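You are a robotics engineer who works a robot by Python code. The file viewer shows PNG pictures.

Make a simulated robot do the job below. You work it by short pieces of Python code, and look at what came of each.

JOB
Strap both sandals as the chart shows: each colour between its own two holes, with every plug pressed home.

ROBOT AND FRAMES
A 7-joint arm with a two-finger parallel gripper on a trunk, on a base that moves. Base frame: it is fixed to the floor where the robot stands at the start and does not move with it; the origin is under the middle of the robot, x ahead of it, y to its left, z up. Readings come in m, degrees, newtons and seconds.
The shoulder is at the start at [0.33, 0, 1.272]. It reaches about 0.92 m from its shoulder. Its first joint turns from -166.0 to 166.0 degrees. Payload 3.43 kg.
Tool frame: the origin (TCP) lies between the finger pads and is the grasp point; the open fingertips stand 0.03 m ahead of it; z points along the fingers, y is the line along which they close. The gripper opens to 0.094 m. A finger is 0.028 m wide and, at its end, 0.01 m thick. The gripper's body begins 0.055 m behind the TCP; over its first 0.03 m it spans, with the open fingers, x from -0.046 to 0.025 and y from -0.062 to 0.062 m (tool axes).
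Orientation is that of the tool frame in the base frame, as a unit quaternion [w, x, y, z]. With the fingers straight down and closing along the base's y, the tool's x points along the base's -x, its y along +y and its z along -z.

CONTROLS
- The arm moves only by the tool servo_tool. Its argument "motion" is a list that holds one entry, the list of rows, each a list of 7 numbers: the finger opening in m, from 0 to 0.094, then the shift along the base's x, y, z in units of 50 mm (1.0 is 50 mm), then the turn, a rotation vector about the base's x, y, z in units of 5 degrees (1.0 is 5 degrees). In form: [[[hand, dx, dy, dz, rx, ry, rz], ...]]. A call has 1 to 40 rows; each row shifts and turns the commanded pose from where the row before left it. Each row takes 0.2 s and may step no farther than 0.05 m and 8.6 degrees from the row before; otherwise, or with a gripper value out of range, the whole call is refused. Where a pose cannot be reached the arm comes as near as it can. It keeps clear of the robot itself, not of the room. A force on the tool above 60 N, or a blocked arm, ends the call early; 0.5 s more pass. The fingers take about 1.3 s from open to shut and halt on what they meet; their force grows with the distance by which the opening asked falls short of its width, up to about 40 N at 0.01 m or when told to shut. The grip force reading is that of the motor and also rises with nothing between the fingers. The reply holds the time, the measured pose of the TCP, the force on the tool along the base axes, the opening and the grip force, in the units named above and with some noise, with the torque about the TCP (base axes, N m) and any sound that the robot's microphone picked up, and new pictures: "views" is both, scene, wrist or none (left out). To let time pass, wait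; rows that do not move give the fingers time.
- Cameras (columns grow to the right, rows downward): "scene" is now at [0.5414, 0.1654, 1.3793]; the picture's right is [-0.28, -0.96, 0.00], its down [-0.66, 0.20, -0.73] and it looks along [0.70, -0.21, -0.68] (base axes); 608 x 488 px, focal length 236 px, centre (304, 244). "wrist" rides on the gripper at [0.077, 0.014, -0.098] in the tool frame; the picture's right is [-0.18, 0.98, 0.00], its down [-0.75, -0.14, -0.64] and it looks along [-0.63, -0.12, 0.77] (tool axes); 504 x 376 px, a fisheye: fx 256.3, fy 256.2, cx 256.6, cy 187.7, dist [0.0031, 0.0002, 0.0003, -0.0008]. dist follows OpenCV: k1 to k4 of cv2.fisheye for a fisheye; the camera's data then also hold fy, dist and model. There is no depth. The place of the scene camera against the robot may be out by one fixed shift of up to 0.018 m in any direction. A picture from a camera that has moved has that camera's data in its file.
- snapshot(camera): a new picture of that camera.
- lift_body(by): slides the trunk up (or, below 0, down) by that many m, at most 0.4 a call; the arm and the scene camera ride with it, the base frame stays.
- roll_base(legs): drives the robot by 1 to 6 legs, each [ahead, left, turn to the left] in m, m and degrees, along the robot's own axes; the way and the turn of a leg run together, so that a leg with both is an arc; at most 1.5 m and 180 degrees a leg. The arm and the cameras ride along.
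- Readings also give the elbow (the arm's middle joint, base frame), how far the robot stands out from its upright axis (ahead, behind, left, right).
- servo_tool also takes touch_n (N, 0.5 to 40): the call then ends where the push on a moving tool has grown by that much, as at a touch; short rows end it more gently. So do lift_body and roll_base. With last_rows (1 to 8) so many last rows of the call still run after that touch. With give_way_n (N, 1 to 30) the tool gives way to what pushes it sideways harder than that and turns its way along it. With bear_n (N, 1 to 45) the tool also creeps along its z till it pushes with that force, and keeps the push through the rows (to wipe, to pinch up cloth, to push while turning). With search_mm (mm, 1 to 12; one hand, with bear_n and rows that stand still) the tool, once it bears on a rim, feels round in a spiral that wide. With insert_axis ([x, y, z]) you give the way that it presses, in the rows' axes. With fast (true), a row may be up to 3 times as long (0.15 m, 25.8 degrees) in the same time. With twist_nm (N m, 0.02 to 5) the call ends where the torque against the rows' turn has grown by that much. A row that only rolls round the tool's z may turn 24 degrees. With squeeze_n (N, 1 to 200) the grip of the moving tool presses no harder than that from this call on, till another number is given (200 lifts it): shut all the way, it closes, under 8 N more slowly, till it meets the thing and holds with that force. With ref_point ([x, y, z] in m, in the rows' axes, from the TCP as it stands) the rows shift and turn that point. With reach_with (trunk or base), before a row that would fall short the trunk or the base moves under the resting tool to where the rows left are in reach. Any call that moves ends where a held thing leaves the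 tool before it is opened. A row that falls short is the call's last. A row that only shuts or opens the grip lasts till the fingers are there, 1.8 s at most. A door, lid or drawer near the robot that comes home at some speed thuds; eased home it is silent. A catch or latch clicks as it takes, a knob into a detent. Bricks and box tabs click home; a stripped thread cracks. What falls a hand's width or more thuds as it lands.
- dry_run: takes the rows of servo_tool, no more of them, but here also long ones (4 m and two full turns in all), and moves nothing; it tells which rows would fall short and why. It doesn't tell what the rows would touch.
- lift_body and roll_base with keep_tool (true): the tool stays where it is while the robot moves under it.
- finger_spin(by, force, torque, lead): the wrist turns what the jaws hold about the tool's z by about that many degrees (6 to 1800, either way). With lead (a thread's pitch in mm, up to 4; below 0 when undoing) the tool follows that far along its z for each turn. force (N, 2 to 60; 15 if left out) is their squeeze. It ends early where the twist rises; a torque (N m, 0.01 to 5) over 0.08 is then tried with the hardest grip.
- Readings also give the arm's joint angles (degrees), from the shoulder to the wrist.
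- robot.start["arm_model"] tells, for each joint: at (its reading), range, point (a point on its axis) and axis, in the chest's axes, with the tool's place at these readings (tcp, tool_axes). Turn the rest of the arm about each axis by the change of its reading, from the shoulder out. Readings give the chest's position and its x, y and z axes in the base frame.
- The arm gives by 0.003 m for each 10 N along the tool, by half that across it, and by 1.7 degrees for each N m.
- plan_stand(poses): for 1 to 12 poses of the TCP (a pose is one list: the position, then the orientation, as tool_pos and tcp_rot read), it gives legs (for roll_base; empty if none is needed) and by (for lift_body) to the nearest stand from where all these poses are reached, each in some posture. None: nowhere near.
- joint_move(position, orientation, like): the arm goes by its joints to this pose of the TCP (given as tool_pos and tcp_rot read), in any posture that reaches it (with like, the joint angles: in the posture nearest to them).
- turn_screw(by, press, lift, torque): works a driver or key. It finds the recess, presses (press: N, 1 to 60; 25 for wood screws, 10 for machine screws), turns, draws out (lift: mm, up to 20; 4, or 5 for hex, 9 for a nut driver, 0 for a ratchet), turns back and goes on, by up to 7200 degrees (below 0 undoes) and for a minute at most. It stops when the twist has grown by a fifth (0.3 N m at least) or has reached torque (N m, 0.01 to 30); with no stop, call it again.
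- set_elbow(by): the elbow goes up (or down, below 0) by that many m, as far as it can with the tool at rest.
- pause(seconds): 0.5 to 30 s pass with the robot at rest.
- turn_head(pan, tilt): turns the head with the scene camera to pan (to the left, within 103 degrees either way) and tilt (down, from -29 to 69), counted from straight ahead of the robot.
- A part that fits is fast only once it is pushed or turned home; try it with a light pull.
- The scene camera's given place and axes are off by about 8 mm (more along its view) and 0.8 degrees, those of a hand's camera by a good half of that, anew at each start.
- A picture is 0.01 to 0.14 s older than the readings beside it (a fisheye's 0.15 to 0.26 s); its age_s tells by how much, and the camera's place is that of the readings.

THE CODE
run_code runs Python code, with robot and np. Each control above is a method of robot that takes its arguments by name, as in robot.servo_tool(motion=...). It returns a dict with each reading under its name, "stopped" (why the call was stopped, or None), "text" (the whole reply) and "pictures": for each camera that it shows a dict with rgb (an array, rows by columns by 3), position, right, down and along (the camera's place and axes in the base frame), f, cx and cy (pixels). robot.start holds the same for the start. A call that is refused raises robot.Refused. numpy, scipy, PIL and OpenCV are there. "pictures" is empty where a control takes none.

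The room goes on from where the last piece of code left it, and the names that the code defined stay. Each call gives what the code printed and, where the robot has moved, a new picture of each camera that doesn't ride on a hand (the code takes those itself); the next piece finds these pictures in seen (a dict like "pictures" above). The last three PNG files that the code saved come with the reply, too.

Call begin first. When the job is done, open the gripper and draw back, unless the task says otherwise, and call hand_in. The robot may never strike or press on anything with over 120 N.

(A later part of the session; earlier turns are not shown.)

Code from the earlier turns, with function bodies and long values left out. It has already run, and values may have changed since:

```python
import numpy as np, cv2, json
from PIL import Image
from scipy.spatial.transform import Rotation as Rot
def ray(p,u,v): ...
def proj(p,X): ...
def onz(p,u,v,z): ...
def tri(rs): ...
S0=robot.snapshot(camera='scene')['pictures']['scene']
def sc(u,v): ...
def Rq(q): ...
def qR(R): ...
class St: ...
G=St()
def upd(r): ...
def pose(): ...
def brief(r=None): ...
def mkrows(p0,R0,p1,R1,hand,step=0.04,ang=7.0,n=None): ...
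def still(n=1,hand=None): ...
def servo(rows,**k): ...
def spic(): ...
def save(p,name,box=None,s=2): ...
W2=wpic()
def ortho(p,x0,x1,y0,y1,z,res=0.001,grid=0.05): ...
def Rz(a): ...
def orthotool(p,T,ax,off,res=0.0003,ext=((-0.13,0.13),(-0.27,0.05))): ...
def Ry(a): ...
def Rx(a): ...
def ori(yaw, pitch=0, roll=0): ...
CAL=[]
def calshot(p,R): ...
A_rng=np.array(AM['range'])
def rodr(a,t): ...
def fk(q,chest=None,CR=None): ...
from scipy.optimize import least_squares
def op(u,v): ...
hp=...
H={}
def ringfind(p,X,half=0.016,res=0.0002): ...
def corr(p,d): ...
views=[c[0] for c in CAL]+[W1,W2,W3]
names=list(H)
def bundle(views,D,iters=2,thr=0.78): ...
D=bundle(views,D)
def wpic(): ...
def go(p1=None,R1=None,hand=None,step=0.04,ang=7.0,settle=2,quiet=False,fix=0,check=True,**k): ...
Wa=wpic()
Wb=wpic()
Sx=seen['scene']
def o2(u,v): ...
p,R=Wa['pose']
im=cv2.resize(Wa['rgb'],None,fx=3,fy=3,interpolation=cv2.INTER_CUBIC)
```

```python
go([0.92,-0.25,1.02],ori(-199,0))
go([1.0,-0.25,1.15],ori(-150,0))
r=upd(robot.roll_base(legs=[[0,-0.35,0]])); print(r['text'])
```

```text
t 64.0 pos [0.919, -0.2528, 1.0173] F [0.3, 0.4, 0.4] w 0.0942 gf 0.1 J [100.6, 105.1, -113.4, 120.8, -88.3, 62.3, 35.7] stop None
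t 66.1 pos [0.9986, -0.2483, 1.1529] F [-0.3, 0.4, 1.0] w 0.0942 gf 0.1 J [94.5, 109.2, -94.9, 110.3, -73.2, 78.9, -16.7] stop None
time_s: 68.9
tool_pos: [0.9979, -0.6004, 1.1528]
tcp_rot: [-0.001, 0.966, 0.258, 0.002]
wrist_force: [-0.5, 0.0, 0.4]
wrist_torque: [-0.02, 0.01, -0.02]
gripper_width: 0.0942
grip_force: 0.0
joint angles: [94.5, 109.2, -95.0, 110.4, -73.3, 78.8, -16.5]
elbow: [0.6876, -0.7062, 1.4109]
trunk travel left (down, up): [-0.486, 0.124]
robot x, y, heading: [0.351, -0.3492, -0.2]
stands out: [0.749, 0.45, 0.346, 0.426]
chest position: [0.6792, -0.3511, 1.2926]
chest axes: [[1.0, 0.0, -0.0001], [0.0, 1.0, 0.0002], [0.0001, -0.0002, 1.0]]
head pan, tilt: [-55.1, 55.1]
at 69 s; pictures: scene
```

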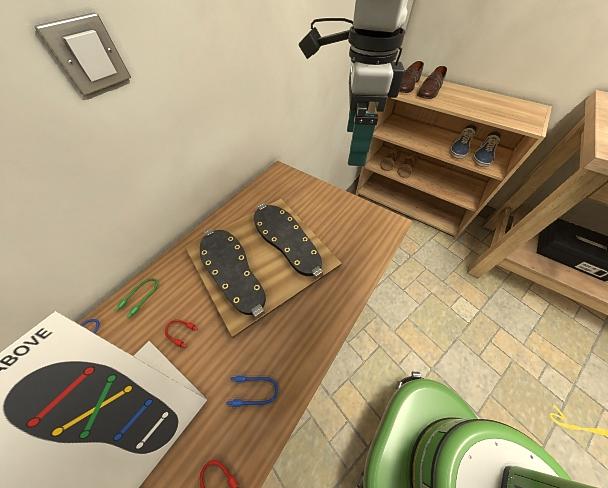

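```python
def rawpic(): 
    p=robot.snapshot(camera='wrist')['pictures']['wrist']; p['pose']=pose(); return p
CAL2=[]
def calshot(p,R):
    try: go(p,R,settle=3)
    except RuntimeError as e: print('skip',p,str(e)[:150]); return
    CAL2.append(rawpic())
calshot([1.10,-0.45,0.96],ori(-150,0))
calshot([1.14,-0.44,0.92],ori(-199,35))
calshot([1.08,-0.42,0.93],ori(-199,-25))
calshot([1.12,-0.46,0.93],ori(-199,0,30))
calshot([1.12,-0.42,0.93],ori(-199,0,-30))
calshot([1.14,-0.44,0.93],ori(-110,0,0))
calshot([1.14,-0.44,0.93],ori(-110,-35,0))
calshot([1.16,-0.44,0.93],ori(-110,30,0))
calshot([1.16,-0.44,0.93],ori(-19,0,0))
calshot([1.18,-0.45,0.92],ori(-19,25,0))
calshot([1.16,-0.42,0.92],ori(-19,-25,0))
for p in CAL2:
    pc=corr(p,D);e=[]
    for n in names:
        f=ringfind(pc,H[n],half=0.016)
        if f and f[2]>0.78:e.append(f[0]-H[n])
    e=np.array(e);print(len(e),e.mean(0)*1000,e.std(0)*1000)
```

```text
t 71.0 pos [1.1011, -0.4482, 0.9581] F [-0.4, -0.1, -0.3] w 0.0942 gf 0.1 J [62.1, 92.2, -112.6, 101.2, -92.0, 67.5, 9.2] stop None
t 73.5 pos [1.1407, -0.4401, 0.921] F [0.4, 0.1, 0.6] w 0.0942 gf 0.0 J [44.2, 81.4, -116.8, 58.7, -64.7, 92.6, 30.0] stop None
t 76.0 pos [1.0795, -0.4204, 0.9308] F [0.2, -0.7, 0.4] w 0.0942 gf 0.0 J [59.3, 93.1, -119.1, 121.7, -131.5, 63.9, 96.2] stop None
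t 77.9 pos [1.1197, -0.4615, 0.9308] F [0.3, -0.6, 0.0] w 0.0942 gf 0.1 J [41.0, 93.8, -123.7, 88.3, -97.2, 84.0, 68.0] stop None
t 80.4 pos [1.1181, -0.4181, 0.9309] F [-0.1, 0.0, 0.2] w 0.0942 gf 0.0 J [73.8, 75.5, -109.6, 96.0, -82.1, 53.0, 34.5] stop None
t 83.9 pos [1.1421, -0.4415, 0.9276] F [0.4, 0.1, 0.4] w 0.0942 gf 0.0 J [56.4, 87.3, -113.2, 90.5, -93.0, 67.1, -34.6] stop None
t 85.8 pos [1.141, -0.4406, 0.9299] F [-0.3, 0.0, 0.2] w 0.0942 gf 0.1 J [75.6, 70.4, -105.7, 89.6, -78.0, 55.2, -64.6] stop None
t 88.5 pos [1.1598, -0.438, 0.9317] F [0.7, -0.5, 0.9] w 0.0942 gf 0.0 J [36.0, 91.5, -121.5, 78.7, -95.7, 86.1, -25.4] stop None
t 92.0 pos [1.1596, -0.44, 0.9282] F [0.2, 0.2, -0.2] w 0.0942 gf 0.1 J [53.1, 89.9, -116.3, 87.0, -88.5, 63.6, -127.3] stop None
t 93.5 pos [1.1802, -0.4516, 0.9217] F [-0.3, -0.2, 0.6] w 0.0942 gf 0.0 J [54.7, 94.0, -118.4, 101.2, -120.0, 53.4, -99.8] stop None
t 95.8 pos [1.1593, -0.4176, 0.9203] F [-0.2, 0.1, -0.2] w 0.0942 gf 0.0 J [43.8, 84.1, -116.0, 65.1, -68.4, 83.9, -144.5] stop None
13 [-0.6911  0.0709  0.    ] [0.3459 0.0925 0.    ]
12 [ 1.3049 -1.4632  0.    ] [0.2655 0.2508 0.    ]
14 [-2.6152  0.9091  0.    ] [0.5274 0.496  0.    ]
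15 [1.0895 1.539  0.    ] [0.5941 0.5897 0.    ]
12 [-0.7375 -2.2745  0.    ] [0.3646 0.3058 0.    ]
12 [-0.8835  0.2575  0.    ] [0.2389 0.1039 0.    ]
12 [-0.3327 -1.6426  0.    ] [0.2794 0.3815 0.    ]
8 [0.9816 3.2351 0.    ] [0.4783 0.6711 0.    ]
15 [-0.4923 -0.7758  0.    ] [0.3151 0.4812 0.    ]
13 [-3.6738  1.2566  0.    ] [0.3969 0.6314 0.    ]
12 [1.9991 0.1998 0.    ] [0.458  0.7687 0.    ]
at 96 s; pictures: scene
```

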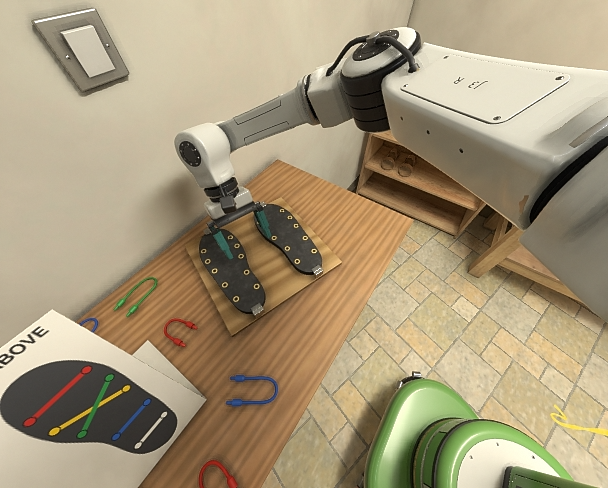

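```python
D=bundle(CAL2+[c[0] for c in CAL],D)
def touch(xy,z0,zmin,R=None):
    go([xy[0],xy[1],z0],R,hand=0.0,fix=1,quiet=True)
    n=int((z0-zmin)/0.001)
    r=servo([[0.0,0,0,-0.02,0,0,0]]*n,touch_n=3)
    r2=servo(still(3)); print(r['stopped'],r['tool_pos'],r2['tool_pos'],r2['wrist_force'],r2['gripper_width'])
    go(pose()[0]+[0,0,0.03],quiet=True)
go([1.13,-0.42,0.96],ori(-60),hand=0.0)
touch((1.16,-0.347),0.897,0.875,ori(-60))
go([0.95,-0.34,0.93],ori(-60))
touch((0.95,-0.34),0.872,0.85,ori(-60))
```

```text
261 0.11239803814136819 [-0.0047  0.0017 -0.0016] [-0.4243  0.2902 -0.2429]
264 0.11415506664454497 [-0.0047  0.0017 -0.0016] [-0.4242  0.2887 -0.2384]
sd [0.0002 0.0003 0.0005 0.0004 0.0006 0.0006 0.0005 0.0004 0.0003]
[[ 0.4755  0.0487 -0.1505]
 [ 0.7084  0.4634 -0.8211]
 [ 0.4728 -0.4067  0.8859]
 [ 0.1141  0.1901  0.4367]
 [-0.1291  0.1837  0.0244]
 [ 0.4422 -0.1703 -0.7301]
 [-1.1037 -0.3593  0.2902]
 [ 0.2874 -0.1146  0.2948]
 [-0.2651  1.1833  0.6623]
 [ 1.163   0.026   0.1963]
 [-0.7933 -0.3504  1.1788]
 [-0.1006 -0.8526 -1.0458]
 [-0.1978  0.4532 -0.556 ]
 [ 1.0406  0.0706  0.3018]
 [-0.0588 -0.4117 -0.0585]
 [-0.9354 -0.6013 -0.3724]
 [-1.4177  0.7051 -0.879 ]
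 [-0.1433  0.7285  0.3811]
 [ 0.4671 -0.678   0.347 ]
 [ 0.0958  0.1999 -0.3166]
 [-0.555  -0.0372 -0.1811]]
L1l [ 1.262  -0.348   0.8519] 8
L1r [ 1.237  -0.4206  0.8519] 8
L2l [ 1.2292 -0.3326  0.8519] 12
L2r [ 1.2022 -0.4107  0.8519] 15
L3l [ 1.1941 -0.3237  0.8519] 14
L3r [ 1.1702 -0.3929  0.8519] 17
L4l [ 1.1453 -0.3116  0.8519] 15
L4r [ 1.1262 -0.3669  0.8519] 18
L5l [ 1.0979 -0.3015  0.8519] 12
L5r [ 1.0802 -0.3526  0.8519] 15
R1l [ 1.207  -0.5074  0.8519] 8
R1r [ 1.1818 -0.5799  0.8519] 5
R2l [ 1.1735 -0.4936  0.8519] 15
R2r [ 1.1465 -0.5717  0.8519] 11
R3l [ 1.1373 -0.4878  0.8519] 18
R3r [ 1.1134 -0.557   0.8519] 13
R4l [ 1.0867 -0.481   0.8519] 18
R4r [ 1.0676 -0.5363  0.8519] 15
R5l [ 1.0417 -0.4639  0.8519] 14
R5r [ 1.0241 -0.5149  0.8519] 13
t 97.7 pos [1.13, -0.4191, 0.9598] F [-0.1, -0.6, 0.1] w 0.0001 gf 31.5 J [53.5, 97.8, -117.8, 97.0, -85.1, 61.5, -79.6] stop None
stopped in row 16: the force on the tool changed by as much as was asked; the commanded pose now lies on the row's line, as far along as the tool got [1.1618, -0.3457, 0.8828] [1.1615, -0.3471, 0.8815] [-0.3, 1.7, 0.6] 0.0001
t 106.5 pos [0.9492, -0.3418, 0.9287] F [0.1, -0.6, -0.8] w 0.0001 gf 31.0 J [51.2, 97.8, -124.6, 129.8, -107.6, 58.7, -38.8] stop None
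stopped in row 22: the force on the tool changed by as much as was asked; the commanded pose now lies on the row's line, as far along as the tool got [0.9503, -0.3388, 0.8496] [0.9503, -0.3388, 0.8496] [-0.8, 0.1, 0.6] 0.0001
at 115 s; pictures: scene
```

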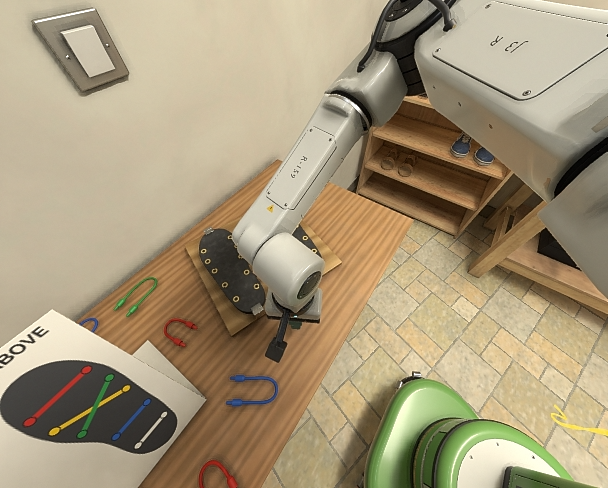

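```python
print(G.last['text'])
def probe(xy,z0,zmin,R=None,hand=0.0,dz=0.0007):
    go([xy[0],xy[1],z0],R,hand=hand,fix=2,quiet=True)
    while pose()[0][2]>zmin:
        r=servo([[hand,0,0,-dz/0.05,0,0,0]]+still(4,hand))
        print(r['tool_pos'],r['wrist_force'],r['stopped'])
        if r['wrist_force'][2]>5: break
    go(pose()[0]+[0,0,0.03],quiet=True)
probe((0.95,-0.34),0.858,0.844,ori(-60))
```

```text
time_s: 114.7
tool_pos: [0.9522, -0.3381, 0.882]
tcp_rot: [-0.004, 0.5, 0.866, 0.002]
wrist_force: [-0.1, -0.2, 0.3]
mean force: [0.14, 0.07, 1.02]
wrist_torque: [-0.03, 0.0, 0.0]
gripper_width: 0.0001
grip_force: 31.0
joint angles: [49.1, 92.1, -129.0, 124.8, -112.6, 57.1, -38.3]
elbow: [0.9467, -0.6092, 1.2776]
joints allow a turn about the tool's z of: [250.0, -150.0]
trunk travel left (down, up): [-0.481, 0.129]
robot x, y, heading: [0.3493, -0.3511, -0.1]
stands out: [0.712, 0.45, 0.346, 0.344]
chest position: [0.6799, -0.35, 1.2854]
chest axes: [[1.0, 0.0001, -0.0002], [-0.0001, 1.0, 0.0], [0.0002, 0.0, 1.0]]
head pan, tilt: [-55.1, 55.1]
[0.9489, -0.3402, 0.8592] [-0.4, 0.2, 0.2] None
[0.948, -0.3409, 0.8561] [0.3, 0.4, 0.2] None
[0.948, -0.341, 0.8561] [-0.1, -0.5, 1.2] None
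[0.9487, -0.3398, 0.8558] [0.2, 0.3, -0.2] None
[0.9488, -0.3399, 0.8554] [0.2, -0.1, 1.1] None
[0.9497, -0.3398, 0.8551] [0.2, 0.4, 0.0] None
[0.9504, -0.3407, 0.8531] [0.2, 1.0, -0.4] None
[0.9504, -0.3407, 0.8531] [0.2, 0.5, 0.0] None
[0.9492, -0.3395, 0.8528] [1.0, 0.3, 0.5] None
[0.9483, -0.3397, 0.8512] [0.2, -1.3, 0.1] None
[0.9493, -0.3411, 0.8504] [-0.3, -0.2, -0.5] None
[0.9494, -0.3411, 0.8505] [-1.1, 0.1, -0.5] None
[0.9496, -0.3405, 0.8503] [-0.8, -0.1, 2.1] None
[0.9495, -0.3405, 0.8503] [1.1, -2.6, 4.6] None
[0.9494, -0.3401, 0.8503] [1.1, -2.8, 4.0] None
[0.9494, -0.3402, 0.8503] [0.7, -1.9, 8.1] None
at 135 s; pictures: scene
```

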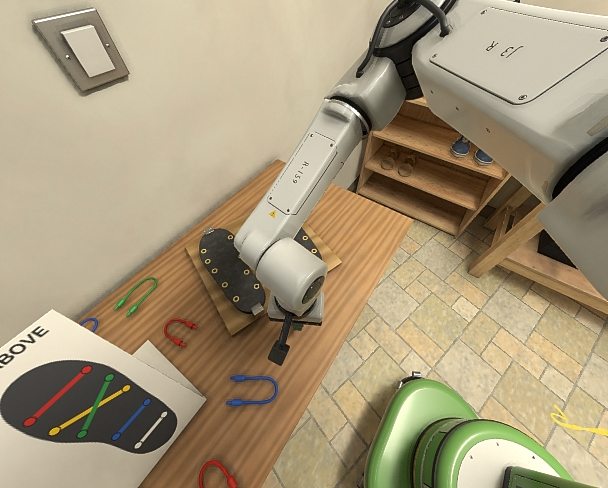

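```python
ZT=0.8203; ZS=0.8517; ZP=ZT+0.006
def cmask(rgb,col):
    a=rgb.astype(np.float32)+3;s=a.sum(-1);r,g,b=a[...,0]/s,a[...,1]/s,a[...,2]/s
    c=lambda x:np.clip(x,0,1)
    if col=='red': return c((r-0.52)/0.10)*c((0.30-g)/0.04)
    if col=='yellow': return c((0.17-b)/0.07)*c((g-0.34)/0.03)*c((r-0.36)/0.05)
    if col=='green': return c((g-0.39)/0.12)*c((g-b-0.13)/0.06)*c((g-r-0.03)/0.06)
    if col=='blue': return c((b-0.30)/0.17)*c((b-g-0.02)/0.05)
    if col=='white': return c((b-0.235)/0.05)*c((s/3-85)/40)*c((r-0.3)/0.02)
PL=dict(rb=0.006,lb=0.018,rp=0.003,lp=0.0115,rc=0.0026)
_c=np.linspace(0,2*np.pi,20,endpoint=False)
def plugparts(S,d,PL=PL,cord=0.006):
    d=d/np.linalg.norm(d);a=np.cross(d,[0.3,0.5,0.81]);a/=np.linalg.norm(a);b=np.cross(d,a)
    circ=lambda s,r:S+s*d+r*(np.cos(_c)[:,None]*a+np.sin(_c)[:,None]*b)
    rp,lp,rb,lb=PL['rp'],PL['lp'],PL['rb'],PL['lb']
    return [np.r_[circ(0,rp),circ(lp-rp,rp),circ(lp-0.3*rp,0.71*rp),circ(lp,0.2*rp)],
            np.r_[circ(0,rb),circ(-lb+0.002,rb),circ(-lb,rb-0.0015)],np.r_[circ(-lb,PL['rc']),circ(-lb-cord,PL['rc'])]]
def sil(p,parts,box,ss=4):
    x0,y0,x1,y1=box;im=np.zeros(((y1-y0)*ss,(x1-x0)*ss),np.uint8)
    for P in parts:
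        uv=((proj(p,P)-[x0,y0]+0.5)*ss-0.5).astype(np.float32)
        h=cv2.convexHull(uv)[:,0]
        c=h.mean(0);v=h-c;h=h-0.6*v/np.maximum(np.linalg.norm(v,axis=1),1e-6)[:,None]
        cv2.fillConvexPoly(im,np.round(h*16).astype(np.int32),255,cv2.LINE_AA,4)
    return cv2.resize(im.astype(np.float32)/255,(x1-x0,y1-y0),interpolation=cv2.INTER_AREA)
def dirv(yaw,el=0): 
    y,e=np.radians([yaw,el]);return np.array([np.cos(y)*np.cos(e),np.sin(y)*np.cos(e),np.sin(e)])
def fitplug(ps,col,make,x0,sig=(3,1.5,0.7),pad=9,prior=None,occ=None):
    # make(x)->(S,d[,PL]); x scaled so that 1 ~ 1 mm or ~3 deg
    x=np.array(x0,float)
    for sg in sig:
        dat=[]
        for i,p in enumerate(ps):
            m_=make(x);parts=plugparts(*m_);uv=proj(p,np.concatenate(parts));Hh,Ww=p['rgb'].shape[:2]
            box=(max(0,int(uv[:,0].min())-pad-5),max(0,int(uv[:,1].min())-pad-5),min(Ww,int(uv[:,0].max())+pad+6),min(Hh,int(uv[:,1].max())+pad+6))
            if box[2]-box[0]<6 or box[3]-box[1]<6: continue
            M=cmask(p['rgb'][box[1]:box[3],box[0]:box[2]],col)
            k=int(2+2*sg);w=cv2.dilate((sil(p,parts[:2],box)>0.3).astype(np.uint8),cv2.getStructuringElement(cv2.MORPH_ELLIPSE,(2*k+1,2*k+1))).astype(np.float32)
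            vis=np.ones_like(w) if occ is None else 1-occ[i][box[1]:box[3],box[0]:box[2]]
            dat.append((p,box,M,w,vis))
        def res(x):
            parts=plugparts(*make(x),cord=0.012)
            r=[(cv2.GaussianBlur((sil(p,parts,box)-M)*vis,(0,0),sg)*w).ravel() for p,box,M,w,vis in dat]
            if prior is not None: r.append(prior(x))
            return np.concatenate(r)
        def jac(x): return np.stack([(res(x+0.25*e)-res(x-0.25*e))/0.5 for e in np.eye(len(x))],1)
        so=least_squares(res,x,jac,max_nfev=15);x=so.x
    tot=sum((sil(p,plugparts(*make(x))[:2],box)*vis).sum() for p,box,M,w,vis in dat)
    return x,(so.fun**2).sum()/max(tot,1)
def drawplug(p,lst,s=5,pad=25):
    uv=np.concatenate([proj(p,np.concatenate(plugparts(*m))) for m in lst]);Hh,Ww=p['rgb'].shape[:2]
    x0,y0,x1,y1=max(0,int(uv[:,0].min())-pad),max(0,int(uv[:,1].min())-pad),min(Ww,int(uv[:,0].max())+pad),min(Hh,int(uv[:,1].max())+pad)
    im=cv2.resize(p['rgb'][y0:y1,x0:x1],None,fx=s,fy=s,interpolation=cv2.INTER_CUBIC)
    for m in lst:
        for P in plugparts(*m)[:2]:
            h=cv2.convexHull(((proj(p,P)-[x0,y0]+0.5)*s-0.5).astype(np.float32))[:,0]
            cv2.polylines(im,[np.round(h).astype(np.int32)],True,(255,0,255),1)
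    return im
def findflat(p,col,c,rad=0.09,z=None,n=2):
    z=z or ZP;res=0.0005
    g=np.arange(-rad,rad,res);A,B=np.meshgrid(g,g)
    uv=proj(p,np.stack([c[0]+A,c[1]+B,np.full_like(A,z)],-1)).astype(np.float32)
    M=cv2.remap(cmask(p['rgb'],col),uv[...,0],uv[...,1],cv2.INTER_LINEAR)
    gg=np.arange(-0.03,0.0301,res);a,b=np.meshgrid(gg,gg);best=np.full((M.shape[0]-120,M.shape[1]-120),-9.);ang=best*0
    for y in range(0,360,6):
        d=dirv(y);s=a*d[0]+b*d[1];t=abs(-a*d[1]+b*d[0])
        T=((t<0.006)&(s<0)&(s>-0.018))|((t<0.003)&(s>=0)&(s<0.011))|((t<0.0026)&(s<0))
        Wt=(t<0.010)&(s<0.02)&(s>-0.028);K=(np.where(T,1.,-1.)*Wt).astype(np.float32);K/=K.clip(0).sum()
        m=cv2.matchTemplate(M,K,cv2.TM_CCORR);u=m>best;best[u]=m[u];ang[u]=y
    out=[]
    for _ in range(n):
        j,i=np.unravel_index(best.argmax(),best.shape);S0_=np.array([c[0]+g[i+60],c[1]+g[j+60],z]);y=ang[j,i];sc_=best[j,i]
        mk=lambda x:(S0_+[x[0]*1e-3,x[1]*1e-3,0],dirv(y+3*x[2]))
        x,e=fitplug([p],col,mk,[0,0,0],sig=(1.5,0.7));out.append(mk(x));print(col,mk(x)[0],'yaw %.1f'%((y+3*x[2]+180)%360-180),'sc %.2f e %.3f'%(sc_,e))
        jj,ii=np.mgrid[:best.shape[0],:best.shape[1]];best[np.hypot(jj-j,ii-i)<44]=-9
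    return out
go([0.92,-0.25,0.92],ori(-150),hand=0.094)
go([0.90,-0.20,0.90],ori(-160,-10))
Wc=wpic();bl=findflat(Wc,'blue',(0.97,-0.18))
save(drawplug(Wc,bl),'a.png',s=1)
go([0.87,-0.07,0.89],ori(-160,-10))
Wd=wpic();rd=findflat(Wd,'red',(0.89,-0.05))
save(drawplug(Wd,rd),'b.png',s=1)
for S,d in rd:
    mk=lambda x:(S+[x[0]*1e-3,x[1]*1e-3,0],Rz(3*x[2]).apply(d),dict(PL,rb=0.006+x[3]*1e-3,lb=0.018+x[4]*1e-3,rp=0.003+x[5]*1e-3,lp=0.0115+x[6]*1e-3))
    print(fitplug([Wd],'red',mk,np.zeros(7),sig=(0.7,)))
```

```text
t 138.3 pos [0.9187, -0.25, 0.922] F [0.7, 0.0, 0.5] w 0.0938 gf 0.0 J [47.1, 70.6, -110.6, 131.1, -118.0, 88.3, 57.8] stop None
t 139.5 pos [0.9016, -0.1996, 0.8998] F [0.3, -0.6, -0.7] w 0.0938 gf 0.2 J [41.2, 62.4, -112.4, 134.6, -134.5, 92.6, 76.7] stop None
blue [ 0.9675 -0.1493  0.8263] yaw 37.4 sc 0.86 e 0.025
blue [ 0.9914 -0.183   0.8263] yaw 34.0 sc 0.82 e 0.023
t 140.8 pos [0.8702, -0.0715, 0.8895] F [0.0, 0.7, 0.2] w 0.0938 gf 0.2 J [12.6, 57.1, -103.1, 122.1, -134.5, 97.4, 89.8] stop None
red [ 0.8788 -0.0675  0.8263] yaw 168.9 sc 0.87 e 0.018
red [ 0.8866 -0.0283  0.8263] yaw 168.3 sc 0.85 e 0.014
(array([ 0.6011, -0.1112,  0.0003, -0.2899, -0.8647, -0.2418,  1.0197]), np.float32(0.0052563106))
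(array([ 0.2437, -0.0553, -0.0054, -0.1059, -0.2116, -0.066 ,  0.6338]), np.float32(0.011557547))
at 141 s; pictures: scene, a.png, b.png
```

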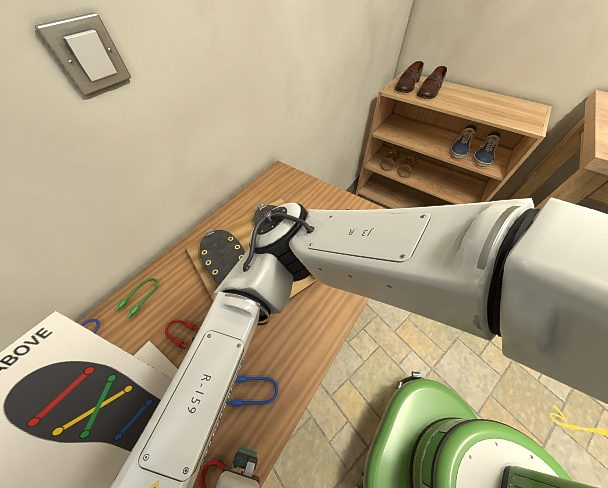

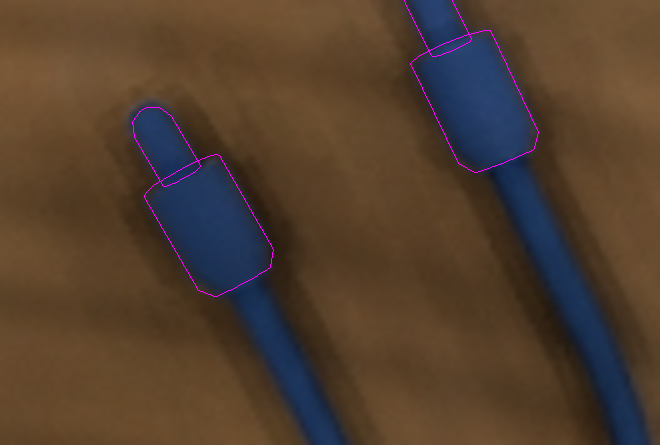

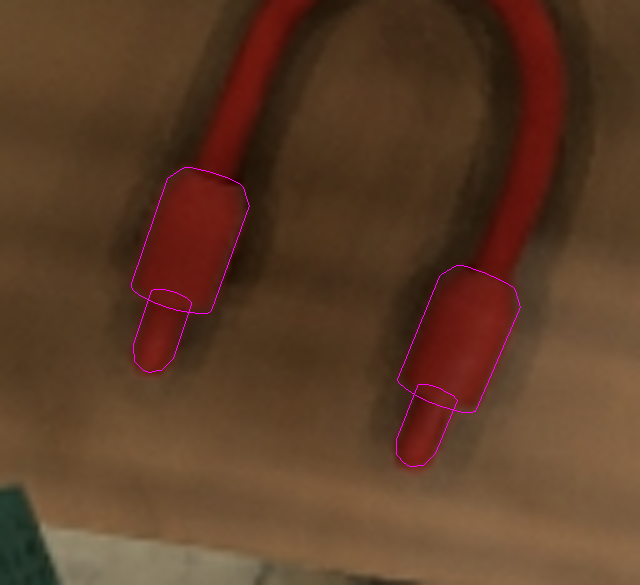

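```python
PL['lp']=0.012
XW=1.385
def ikstep(q,p1,R1,chest=None,it=12,W=None):
    q=np.array(q,float)
    for _ in range(it):
        p,R,pts,axs=fk(q,chest)
        e=np.r_[p1-p,Rot.from_matrix(R1@R.T).as_rotvec()*0.3]
        if np.linalg.norm(e)<2e-4: break
        J=np.r_[np.cross(axs,p-pts).T,axs.T*0.3]
        free=np.ones(7,bool)
        for _2 in range(3):
            Jf=J*free;dq=np.degrees(Jf.T@np.linalg.solve(Jf@Jf.T+1e-4*np.eye(6),e))
            bad=free&(((q+dq>A_rng[:,1])&(dq>0))|((q+dq<A_rng[:,0])&(dq<0)))
            if not bad.any():break
            free&=~bad
        m=abs(dq).max();q=np.clip(q+dq*min(1,15/max(m,1e-9)),A_rng[:,0]-0.6,A_rng[:,1]+0.6)
    return q,np.linalg.norm(e)
_u=np.array([0.151,0,0.268]);_L=np.linalg.norm(_u);_u/=_L
def dchart(P):
    o=np.array([1.006,0,0.82]);d=P-o;s=np.clip(d@_u,0,_L+0.005);y=np.clip(P[:,1],-0.137,0.172)
    C=o+s[:,None]*_u;C[:,1]=y;a=np.linalg.norm(P-C,axis=1)-0.003
    lo=np.array([1.10,-0.07,0.82]);hi=np.array([1.195,0.125,0.99])
    b=np.linalg.norm(np.maximum(0,np.maximum(lo-P,P-hi)),axis=1)
    return np.minimum(a,b)
def boxpts(x,y,z,n=3):
    return np.array([[a,b,c] for a in np.linspace(*x,n) for b in np.linspace(*y,n+2) for c in np.linspace(*z,n)])
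def gpts(w):
    return np.r_[boxpts((-0.025,0.025),(-0.05,0.05),(-0.105,-0.055)),boxpts((-0.046,-0.025),(-0.025,0.025),(-0.105,-0.062)),
      boxpts((-0.016,0.016),(-w/2-0.016,w/2+0.016),(-0.07,0.005)),boxpts((-0.014,0.014),(-w/2-0.01,w/2+0.01),(0.005,0.03)),boxpts((0.066,0.102),(-0.004,0.036),(-0.128,-0.09))]
def clear(q,w=0.094,chest=None):
    p,R,pts,axs=fk(q,chest)
    sph=[]
    for a,b,ra,rb in((pts[1],pts[3],0.07,0.07),(pts[3],pts[4],0.07,0.055),(pts[4],pts[5],0.055,0.045),(pts[5],p-0.11*R[:,2],0.055,0.04)):
        for t in np.linspace(0,1,7): sph.append(np.r_[a+(b-a)*t,ra+(rb-ra)*t])
    sph=np.array(sph);P,r=sph[:,:3],sph[:,3]
    dt=np.where(P[:,0]>0.85,P[:,2]-ZT,np.hypot(0.85-P[:,0],np.maximum(0,P[:,2]-ZT)))
    g=gpts(w)@R.T+p
    return dict(aw=(XW-P[:,0]-r).min(),ac=(dchart(P)-r).min(),at=(dt-r).min(),gw=XW-g[:,0].max(),gc=dchart(g).min())
def predict(way,q=None,chest=None,w=0.094):
    q=np.array(G.last['joint angles'] if q is None else q,float);p0,R0,_,_=fk(q,chest);R0=Rot.from_matrix(R0);m={};emax=0
    for p1,R1 in way:
        rv=(R1*R0.inv()).as_rotvec();n=max(1,int(max(np.linalg.norm(p1-p0)/0.02,np.degrees(np.linalg.norm(rv))/6)))
        for t in np.linspace(0,1,n+1)[1:]:
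            q,e=ikstep(q,p0+(p1-p0)*t,(Rot.from_rotvec(rv*t)*R0).as_matrix(),chest);emax=max(emax,e)
            for k,v in clear(q,w,chest).items(): m[k]=round(float(min(m.get(k,9),v)),3)
        p0,R0=np.array(p1),R1
    return q.round(0),round(emax,4),m
_go=go
def go(p1=None,R1=None,hand=None,lim=(0.02,0.01),**k):
    p0,R0=pose()
    p1=p0 if p1 is None else np.array(p1,float); R1=R0 if R1 is None else R1
    q,e,m=predict([(p1,R1)],w=max(G.last['gripper_width'],hand or 0))
    if min(m['aw'],m['ac'],m['at'])<lim[0] or min(m['gw'],m['gc'])<lim[1]: raise RuntimeError('clearance %s %s'%(m,q))
    return _go(p1,R1,hand,**k)
print(clear(G.last['joint angles']))
print(G.last['elbow'])
```

```text
{'aw': np.float64(0.3279318684219124), 'ac': np.float64(0.14252197035438982), 'at': np.float64(0.13740020273907064), 'gw': np.float64(0.4220599402372668), 'gc': np.float64(0.10353932311536963)}
[0.9869, -0.3803, 1.0816]
at 141 s; pictures: none, as the robot has not moved
```

```python
def yawof(d): return np.degrees(np.arctan2(d[1],d[0]))
def down_touch(maxd=0.012,n=2.5,hand=None,dirn=(0,0,-1),st=0.001):
    hand=G.hand if hand is None else hand
    d=np.array(dirn,float)*st/0.05
    r=servo([[hand,*map(float,d),0,0,0]]*int(round(maxd/st)),touch_n=n)
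    return r
def grip(sq=200):
    r=servo(still(1,0.0),squeeze_n=sq); r=servo(still(3,0.0)); return r
S,d=rd[0];R=ori(yawof(d))
P=S-0.009*d;P[2]=ZT+0.03+0.012
go(P,R,hand=0.026,fix=2)
save(wpic(),'a.png',box=(150,60,400,260),s=3)
P[2]=ZT+0.03+0.0015
go(P,R,hand=0.026,fix=2,step=0.005)
grip();brief()
go(P+[0,0,0.08],R,step=0.01)
save(wpic(),'b.png')
```

```text
t 143.6 pos [0.887, -0.0689, 0.8626] F [0.0, 0.1, -0.1] w 0.0261 gf 0.1 J [16.9, 47.9, -97.5, 112.4, -131.8, 99.4, 105.8] stop None
t 146.1 pos [0.887, -0.0684, 0.8532] F [-0.2, -0.8, -0.1] w 0.0261 gf 0.0 J [17.2, 47.6, -98.5, 111.2, -132.4, 98.1, 105.1] stop None
t 147.8 pos [0.8871, -0.0682, 0.8537] F [-0.3, -0.1, -0.7] w 0.0102 gf 40.5 J [17.0, 47.6, -98.3, 111.2, -132.5, 98.3, 105.3] stop None
t 150.1 pos [0.8881, -0.0696, 0.9323] F [0.2, -1.0, 1.0] w 0.0102 gf 40.1 J [11.5, 61.3, -95.9, 117.0, -118.3, 98.1, 116.0] stop None
at 150 s; pictures: scene, a.png, b.png
```

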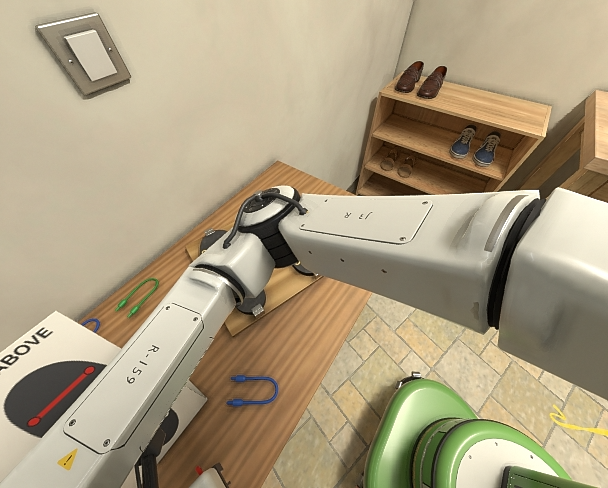

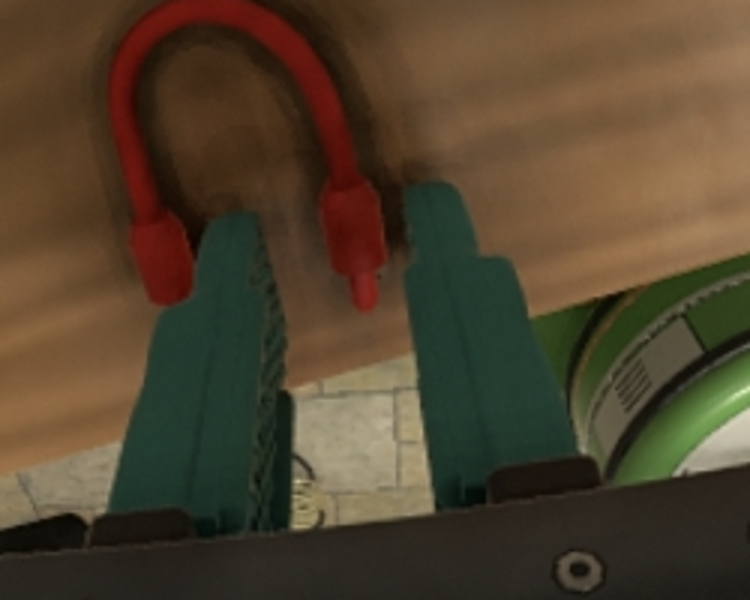

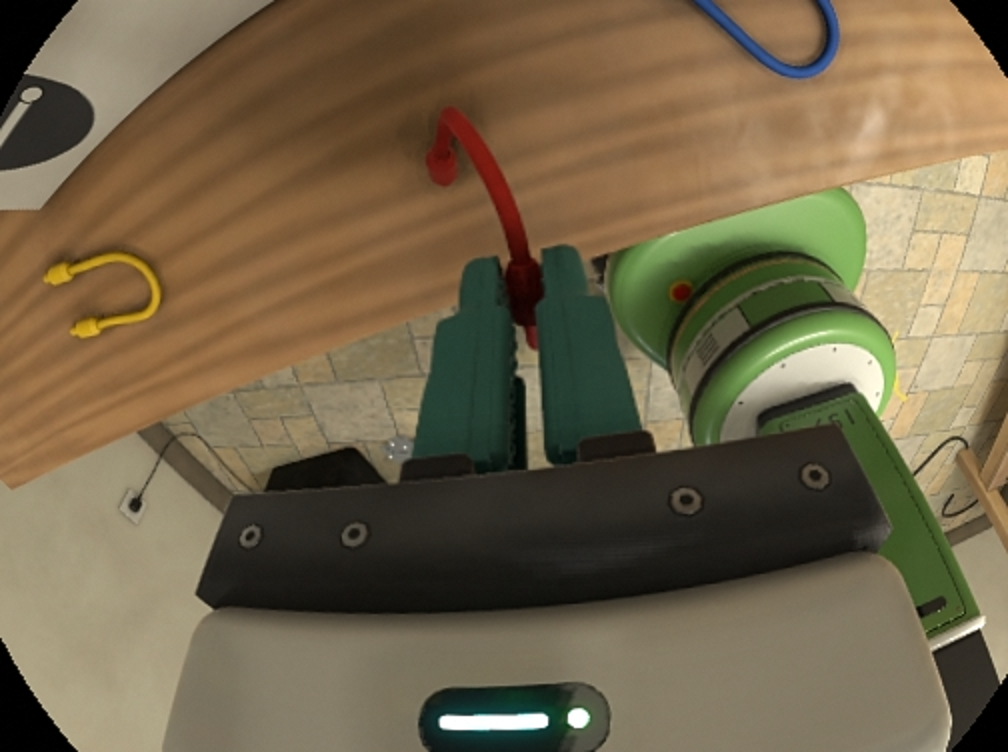

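```python
go([0.93,-0.2,1.0],ori(-191))
go([1.05,-0.3,1.12],ori(-191))
r=upd(robot.turn_head(pan=-25,tilt=45)); p=r['pictures']['scene'];print(p['position'],p['along'])
print(predict([(np.array([1.12,-0.3,1.2]),ori(-191,-70))]))
```

```text
!! go: err 0.005 0.18 None
t 151.5 pos [0.9285, -0.1952, 1.0001] F [-0.4, 0.4, 0.4] w 0.0102 gf 40.4 J [34.6, 72.7, -96.3, 130.6, -107.3, 96.5, 107.0] stop None
!! go: err 0.005 0.29 None
t 153.5 pos [1.0522, -0.3045, 1.12] F [-0.3, 0.0, 0.2] w 0.0102 gf 39.7 J [50.7, 89.9, -82.9, 116.3, -86.9, 96.2, 76.9] stop None
[ 0.883  -0.1977  1.3858] [ 0.6406 -0.2991 -0.7072]
(array([  45.,  105.,  -87.,  143., -145.,  103.,  106.]), np.float64(0.0), {'aw': 0.294, 'ac': 0.203, 'at': 0.376, 'gw': 0.222, 'gc': 0.124})
at 155 s; pictures: scene
```

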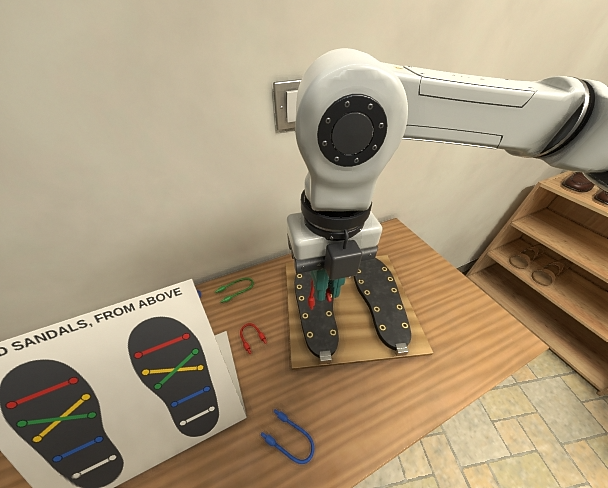

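```python
go([1.08,-0.25,1.25],ori(-130,0))
A1=spic()
go([1.08,-0.22,1.25],ori(-110,-85),ang=5)
servo(still(6))
A2=spic();A2w=wpic()
def crop(p,X,h=60,s=5):
    u=proj(p,X).astype(int);return np.array(Image.fromarray(p['rgb']).crop((u[0]-h,u[1]-h,u[0]+h,u[1]+h)).resize((2*h*s,2*h*s),Image.BICUBIC))
save(np.hstack([crop(A1,[1.08,-0.25,1.2]),crop(A2,pose()[0]+[0,0.02,0])]),'a.png',s=1);save(A2w,'b.png')
```

```text
t 157.3 pos [1.0791, -0.2505, 1.2503] F [0.5, 0.4, -0.8] w 0.0102 gf 40.3 J [40.4, 103.0, -75.4, 103.3, -73.9, 101.1, 15.8] stop None
t 161.7 pos [1.0829, -0.218, 1.2491] F [-0.2, 0.9, -0.2] w 0.0102 gf 40.1 J [62.0, 44.8, -65.1, 123.8, -83.4, 53.0, -29.5] stop None
at 163 s; pictures: scene, a.png, b.png
```

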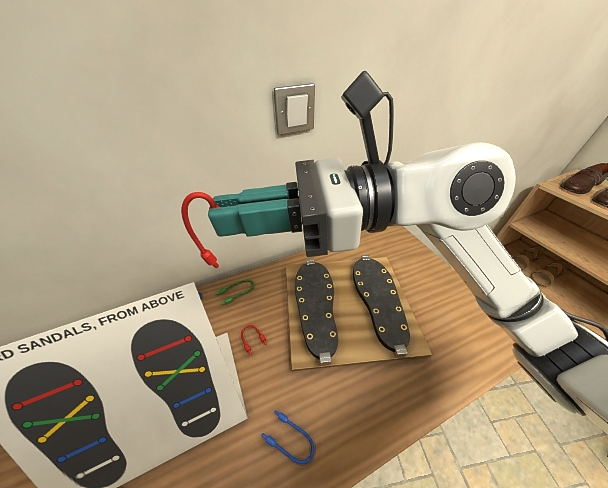

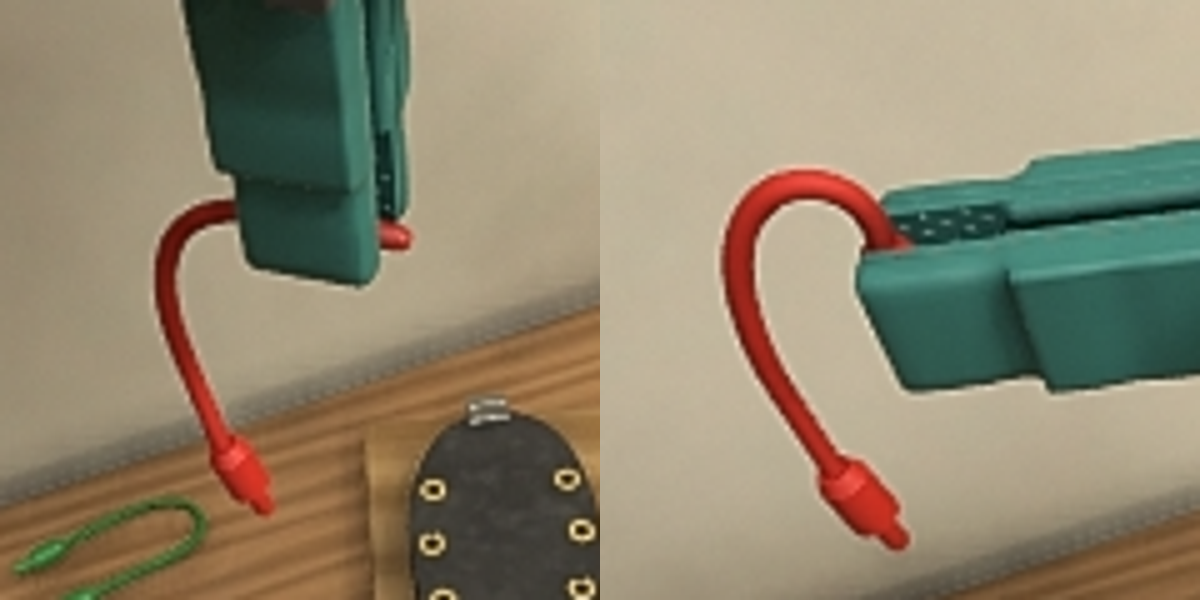

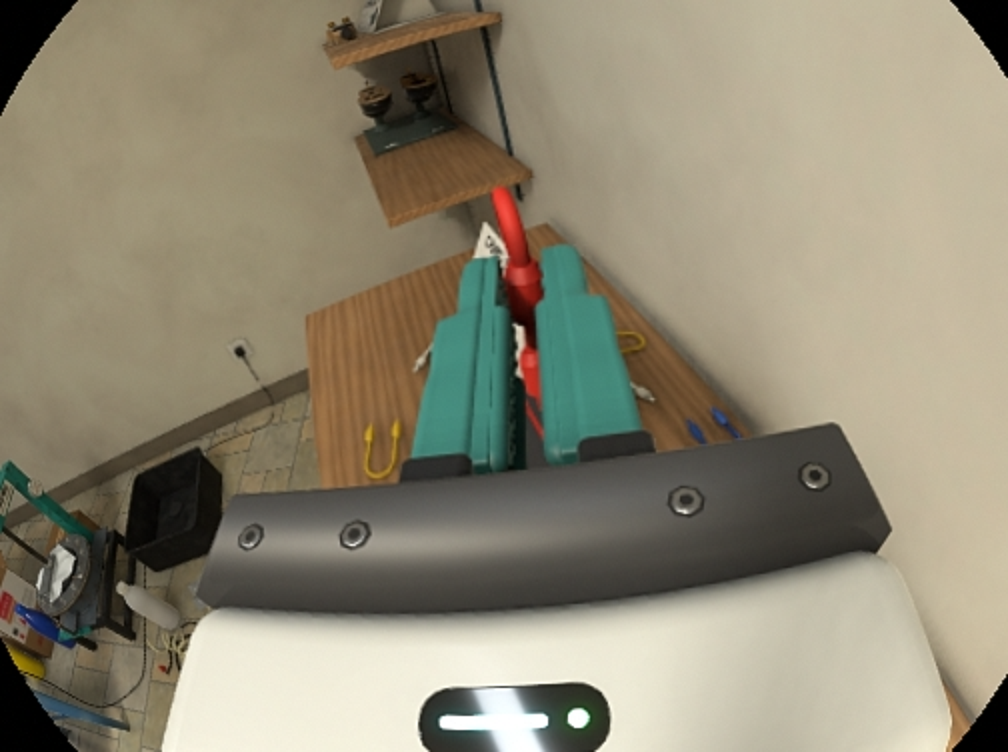

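```python
go([1.06,-0.28,1.22],ori(-150,0),ang=6)
print(G.last['elbow'])
go([0.92,-0.40,0.97],ori(-220,0))
go([0.915,-0.38,0.93],ori(-220,0),step=0.01)
go([0.90,-0.33,ZT+0.03+0.004],ori(-220,0),step=0.01,fix=1)
servo(still(2,0.026));go(pose()[0]+[0,0,0.04],hand=0.026,step=0.01)
W=wpic();save(W,'a.png')
rd=findflat(W,'red',(0.93,-0.36),rad=0.12)
```

```text
t 166.7 pos [1.0586, -0.2818, 1.2203] F [-0.2, 0.6, 0.4] w 0.0102 gf 39.6 J [46.6, 100.8, -76.7, 110.6, -75.2, 98.7, 36.3] stop None
[0.955, -0.5911, 1.37]
t 169.6 pos [0.9184, -0.3987, 0.9692] F [-0.3, -0.2, -0.2] w 0.0102 gf 39.9 J [77.8, 82.4, -109.7, 137.2, -109.8, 82.2, 101.9] stop None
t 171.4 pos [0.9177, -0.3805, 0.9298] F [-0.3, -0.2, -0.7] w 0.0102 gf 40.4 J [74.2, 77.8, -114.6, 134.8, -116.2, 82.2, 105.3] stop None
t 174.9 pos [0.8993, -0.3292, 0.8544] F [0.6, -0.3, -0.3] w 0.0102 gf 40.8 J [67.8, 67.3, -123.5, 130.1, -129.1, 81.9, 112.0] stop None
t 177.4 pos [0.9007, -0.3299, 0.892] F [-1.0, -0.1, -0.1] w 0.0268 gf 0.1 J [67.4, 69.6, -118.8, 134.3, -124.6, 85.3, 113.5] stop None
red [ 0.8839 -0.3758  0.8263] yaw 158.0 sc 0.82 e 0.015
red [ 0.898  -0.3229  0.8263] yaw 147.0 sc 0.82 e 0.030
at 177 s; pictures: scene, a.png
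```

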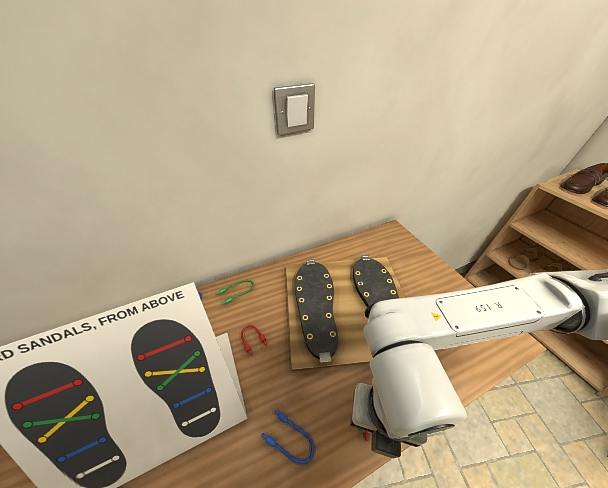

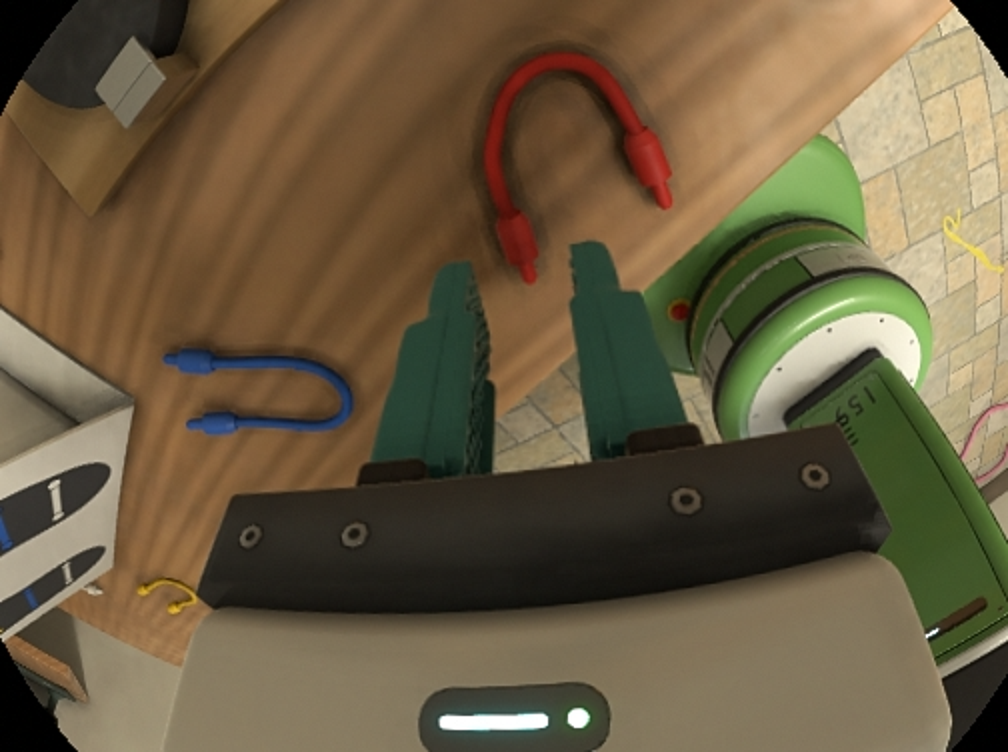

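```python
BB=19.0
def pickpose(S,d,b=None,sB=-0.001):
    b=BB if b is None else b
    yaw=yawof(d);el=np.degrees(np.arcsin(d[2]))
    R=ori(yaw,b+el)
    hv=R.apply([-np.sin(np.radians(b)),0,-np.cos(np.radians(b))])
    hB=-0.006+0.028*np.sin(np.radians(b))
    Bc=S+sB*d+hB*hv
    return Bc-R.apply([-0.014,0,0.03]),R
def inspose(hole,St,yaw=-19,b=None,up=0.0):
    b=BB if b is None else b
    R=ori(yaw-180,-(90-b))
    return np.array([hole[0],hole[1],ZS+up])-R.apply(St),R
S,d=rd[1];P,R=pickpose(S,d);St=R.inv().apply(S-P);print(P,St,R.inv().apply(d))
q1=predict([(P+[0,0,0.02],R)]);print(q1)
for n in('R1l','R1r','L1l','L1r','R3r','L3l','L5l','R5r'):
    Pi,Ri=inspose(H[n],St)
    print(n,Pi,predict([(P+[0,0,0.1],R),(np.array([1.1,-0.42,1.02]),ori(-199,0)),(Pi+[0,0,0.1],Ri),(Pi,Ri)],w=0.012))
```

```text
[ 0.9181 -0.336   0.8532] [-0.0139 -0.      0.0333] [-0.9455 -0.      0.3256]
(array([  69.,   70., -120.,  118., -103.,   76.,   86.]), np.float64(0.0), {'aw': 0.356, 'ac': 0.21, 'at': 0.117, 'gw': 0.349, 'gc': 0.158})
R1l [ 1.1815 -0.4986  0.8757] (array([  69.,   82., -105.,  113., -159.,   65.,   85.]), np.float64(0.1458), {'aw': 0.215, 'ac': 0.225, 'at': 0.161, 'gw': 0.135, 'gc': 0.201})
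R1r [ 1.1564 -0.5712  0.8757] (array([ 129.,   17., -107.,  103., -163.,   27.,   -0.]), np.float64(0.0203), {'aw': 0.23, 'ac': 0.225, 'at': 0.051, 'gw': 0.187, 'gc': 0.201})
L1l [ 1.2365 -0.3392  0.8757] (array([  11.,   89., -147.,   95., -163.,   84.,  148.]), np.float64(0.0066), {'aw': 0.205, 'ac': 0.077, 'at': 0.054, 'gw': 0.111, 'gc': 0.125})
L1r [ 1.2115 -0.4118  0.8757] (array([  25.,   90., -139.,  102., -163.,   83.,  137.]), np.float64(0.0529), {'aw': 0.214, 'ac': 0.121, 'at': 0.078, 'gw': 0.128, 'gc': 0.178})
R3r [ 1.0879 -0.5483  0.8757] (array([ 154.,   24., -131.,  113., -163.,   25.,    2.]), np.float64(0.0001), {'aw': 0.23, 'ac': 0.225, 'at': 0.051, 'gw': 0.187, 'gc': 0.201})
L3l [ 1.1686 -0.3149  0.8757] (array([  10.,   87., -146.,  106., -164.,   96.,  151.]), np.float64(0.0002), {'aw': 0.23, 'ac': 0.08, 'at': 0.051, 'gw': 0.18, 'gc': 0.093})
L5l [ 1.0725 -0.2927  0.8757] (array([   6.,   82., -146.,  116., -162.,  112.,  157.]), np.float64(0.0002), {'aw': 0.23, 'ac': 0.099, 'at': 0.051, 'gw': 0.187, 'gc': 0.082})
R5r [ 0.9986 -0.5061  0.8757] (array([ 153.,   42., -136.,  122., -162.,   20.,   12.]), np.float64(0.0372), {'aw': 0.23, 'ac': 0.225, 'at': 0.056, 'gw': 0.187, 'gc': 0.201})
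at 177 s; pictures: none, as the robot has not moved
```

```python
Pn=np.array([1.05,-0.42,1.02]);Rn=ori(-199,0)
qf,e=ikstep([60,85,-110,110,85,-75,-110],Pn,Rn.as_matrix(),it=60);print(qf,e)
print('pick',predict([(P+[0,0,0.02],R)],q=qf))
for n in('R1l','R1r','L1l','L1r','R3r','L3l','L5l','R5r','R5l'):
    Pi,Ri=inspose(H[n],St)
    print(n,Pi,predict([(Pi+[0,0,0.1],Ri),(Pi,Ri)],q=qf,w=0.012))
for y in range(-360,0,45):
    print(y,predict([(np.array([1.1,-0.42,0.88]),ori((y-199)/2,10)),(np.array([1.1,-0.42,0.88]),ori(y,19))],q=qf))
```

```text
[  69.4021   93.7287 -105.4258  138.487    80.819   -76.9944  -91.3739] 0.0001508925645966908
pick (array([  69.,   74., -128.,  140.,   68.,  -73.,  -71.]), np.float64(0.0), {'aw': 0.287, 'ac': 0.21, 'at': 0.117, 'gw': 0.247, 'gc': 0.158})
R1l [ 1.1815 -0.4986  0.8757] (array([  74.,   62., -137.,  100.,  -37.,  -64.,  -61.]), np.float64(0.0), {'aw': 0.262, 'ac': 0.248, 'at': 0.051, 'gw': 0.167, 'gc': 0.245})
R1r [ 1.1564 -0.5712  0.8757] (array([  92.,   57., -132.,   98.,  -45.,  -47.,  -68.]), np.float64(0.0), {'aw': 0.287, 'ac': 0.271, 'at': 0.051, 'gw': 0.192, 'gc': 0.251})
L1l [ 1.2365 -0.3392  0.8757] (array([  39.,   67., -137.,   96.,  -16.,  -84.,  -50.]), np.float64(0.0), {'aw': 0.207, 'ac': 0.082, 'at': 0.051, 'gw': 0.112, 'gc': 0.125})
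L1r [ 1.2115 -0.4118  0.8757] (array([  55.,   66., -138.,   99.,  -26.,  -78.,  -54.]), np.float64(0.0), {'aw': 0.232, 'ac': 0.158, 'at': 0.051, 'gw': 0.137, 'gc': 0.191})
R3r [ 1.0879 -0.5483  0.8757] (array([  98.,   60., -143.,  107.,  -50.,  -54.,  -65.]), np.float64(0.0), {'aw': 0.298, 'ac': 0.271, 'at': 0.051, 'gw': 0.244, 'gc': 0.251})
L3l [ 1.1686 -0.3149  0.8757] (array([  38.,   67., -143.,  106.,  -16.,  -97.,  -46.]), np.float64(0.0), {'aw': 0.275, 'ac': 0.08, 'at': 0.051, 'gw': 0.18, 'gc': 0.093})
L5l [ 1.0725 -0.2927  0.8757] (array([  54.,   49., -144.,  112.,  -37., -101.,  -65.]), np.float64(0.0), {'aw': 0.3, 'ac': 0.099, 'at': 0.051, 'gw': 0.245, 'gc': 0.082})
R5r [ 0.9986 -0.5061  0.8757] (array([ 116.,   54., -146.,  114.,  -54.,  -44.,  -78.]), np.float64(0.0554), {'aw': 0.307, 'ac': 0.27, 'at': 0.062, 'gw': 0.252, 'gc': 0.25})
R5l [ 1.0163 -0.4551  0.8757] (array([ 103.,   50., -147.,  117.,  -49.,  -62.,  -82.]), np.float64(0.0766), {'aw': 0.305, 'ac': 0.257, 'at': 0.067, 'gw': 0.251, 'gc': 0.246})
-360 (array([  82.,   48., -113.,  126.,   30.,  -86.,   48.]), np.float64(0.0), {'aw': 0.236, 'ac': 0.24, 'at': 0.124, 'gw': 0.22, 'gc': 0.217})
-315 (array([  80.,   60., -112.,  124.,   52.,  -71.,    5.]), np.float64(0.0), {'aw': 0.222, 'ac': 0.254, 'at': 0.124, 'gw': 0.217, 'gc': 0.218})
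-270 (array([  72.,   71., -111.,  116.,   77.,  -67.,  -44.]), np.float64(0.0), {'aw': 0.209, 'ac': 0.251, 'at': 0.124, 'gw': 0.211, 'gc': 0.217})
-225 (array([  62.,   77., -111.,  108.,   90.,  -73.,  -89.]), np.float64(0.0), {'aw': 0.183, 'ac': 0.243, 'at': 0.124, 'gw': 0.179, 'gc': 0.216})
-180 (array([  52.,   82., -116.,  106.,   91.,  -79., -127.]), np.float64(0.0), {'aw': 0.163, 'ac': 0.225, 'at': 0.124, 'gw': 0.147, 'gc': 0.215})
-135 (array([  47.,   87., -123.,  111.,   82.,  -79., -159.]), np.float64(0.0), {'aw': 0.183, 'ac': 0.178, 'at': 0.124, 'gw': 0.153, 'gc': 0.201})
-90 (array([  34.,  103., -145.,  123.,   64.,  -57., -172.]), np.float64(0.0257), {'aw': 0.201, 'ac': 0.156, 'at': 0.124, 'gw': 0.164, 'gc': 0.132})
-45 (array([  25.,  110., -147.,  136.,   49.,  -62., -169.]), np.float64(0.1643), {'aw': 0.211, 'ac': 0.128, 'at': 0.126, 'gw': 0.184, 'gc': 0.07})
at 177 s; pictures: none, as the robot has not moved
```

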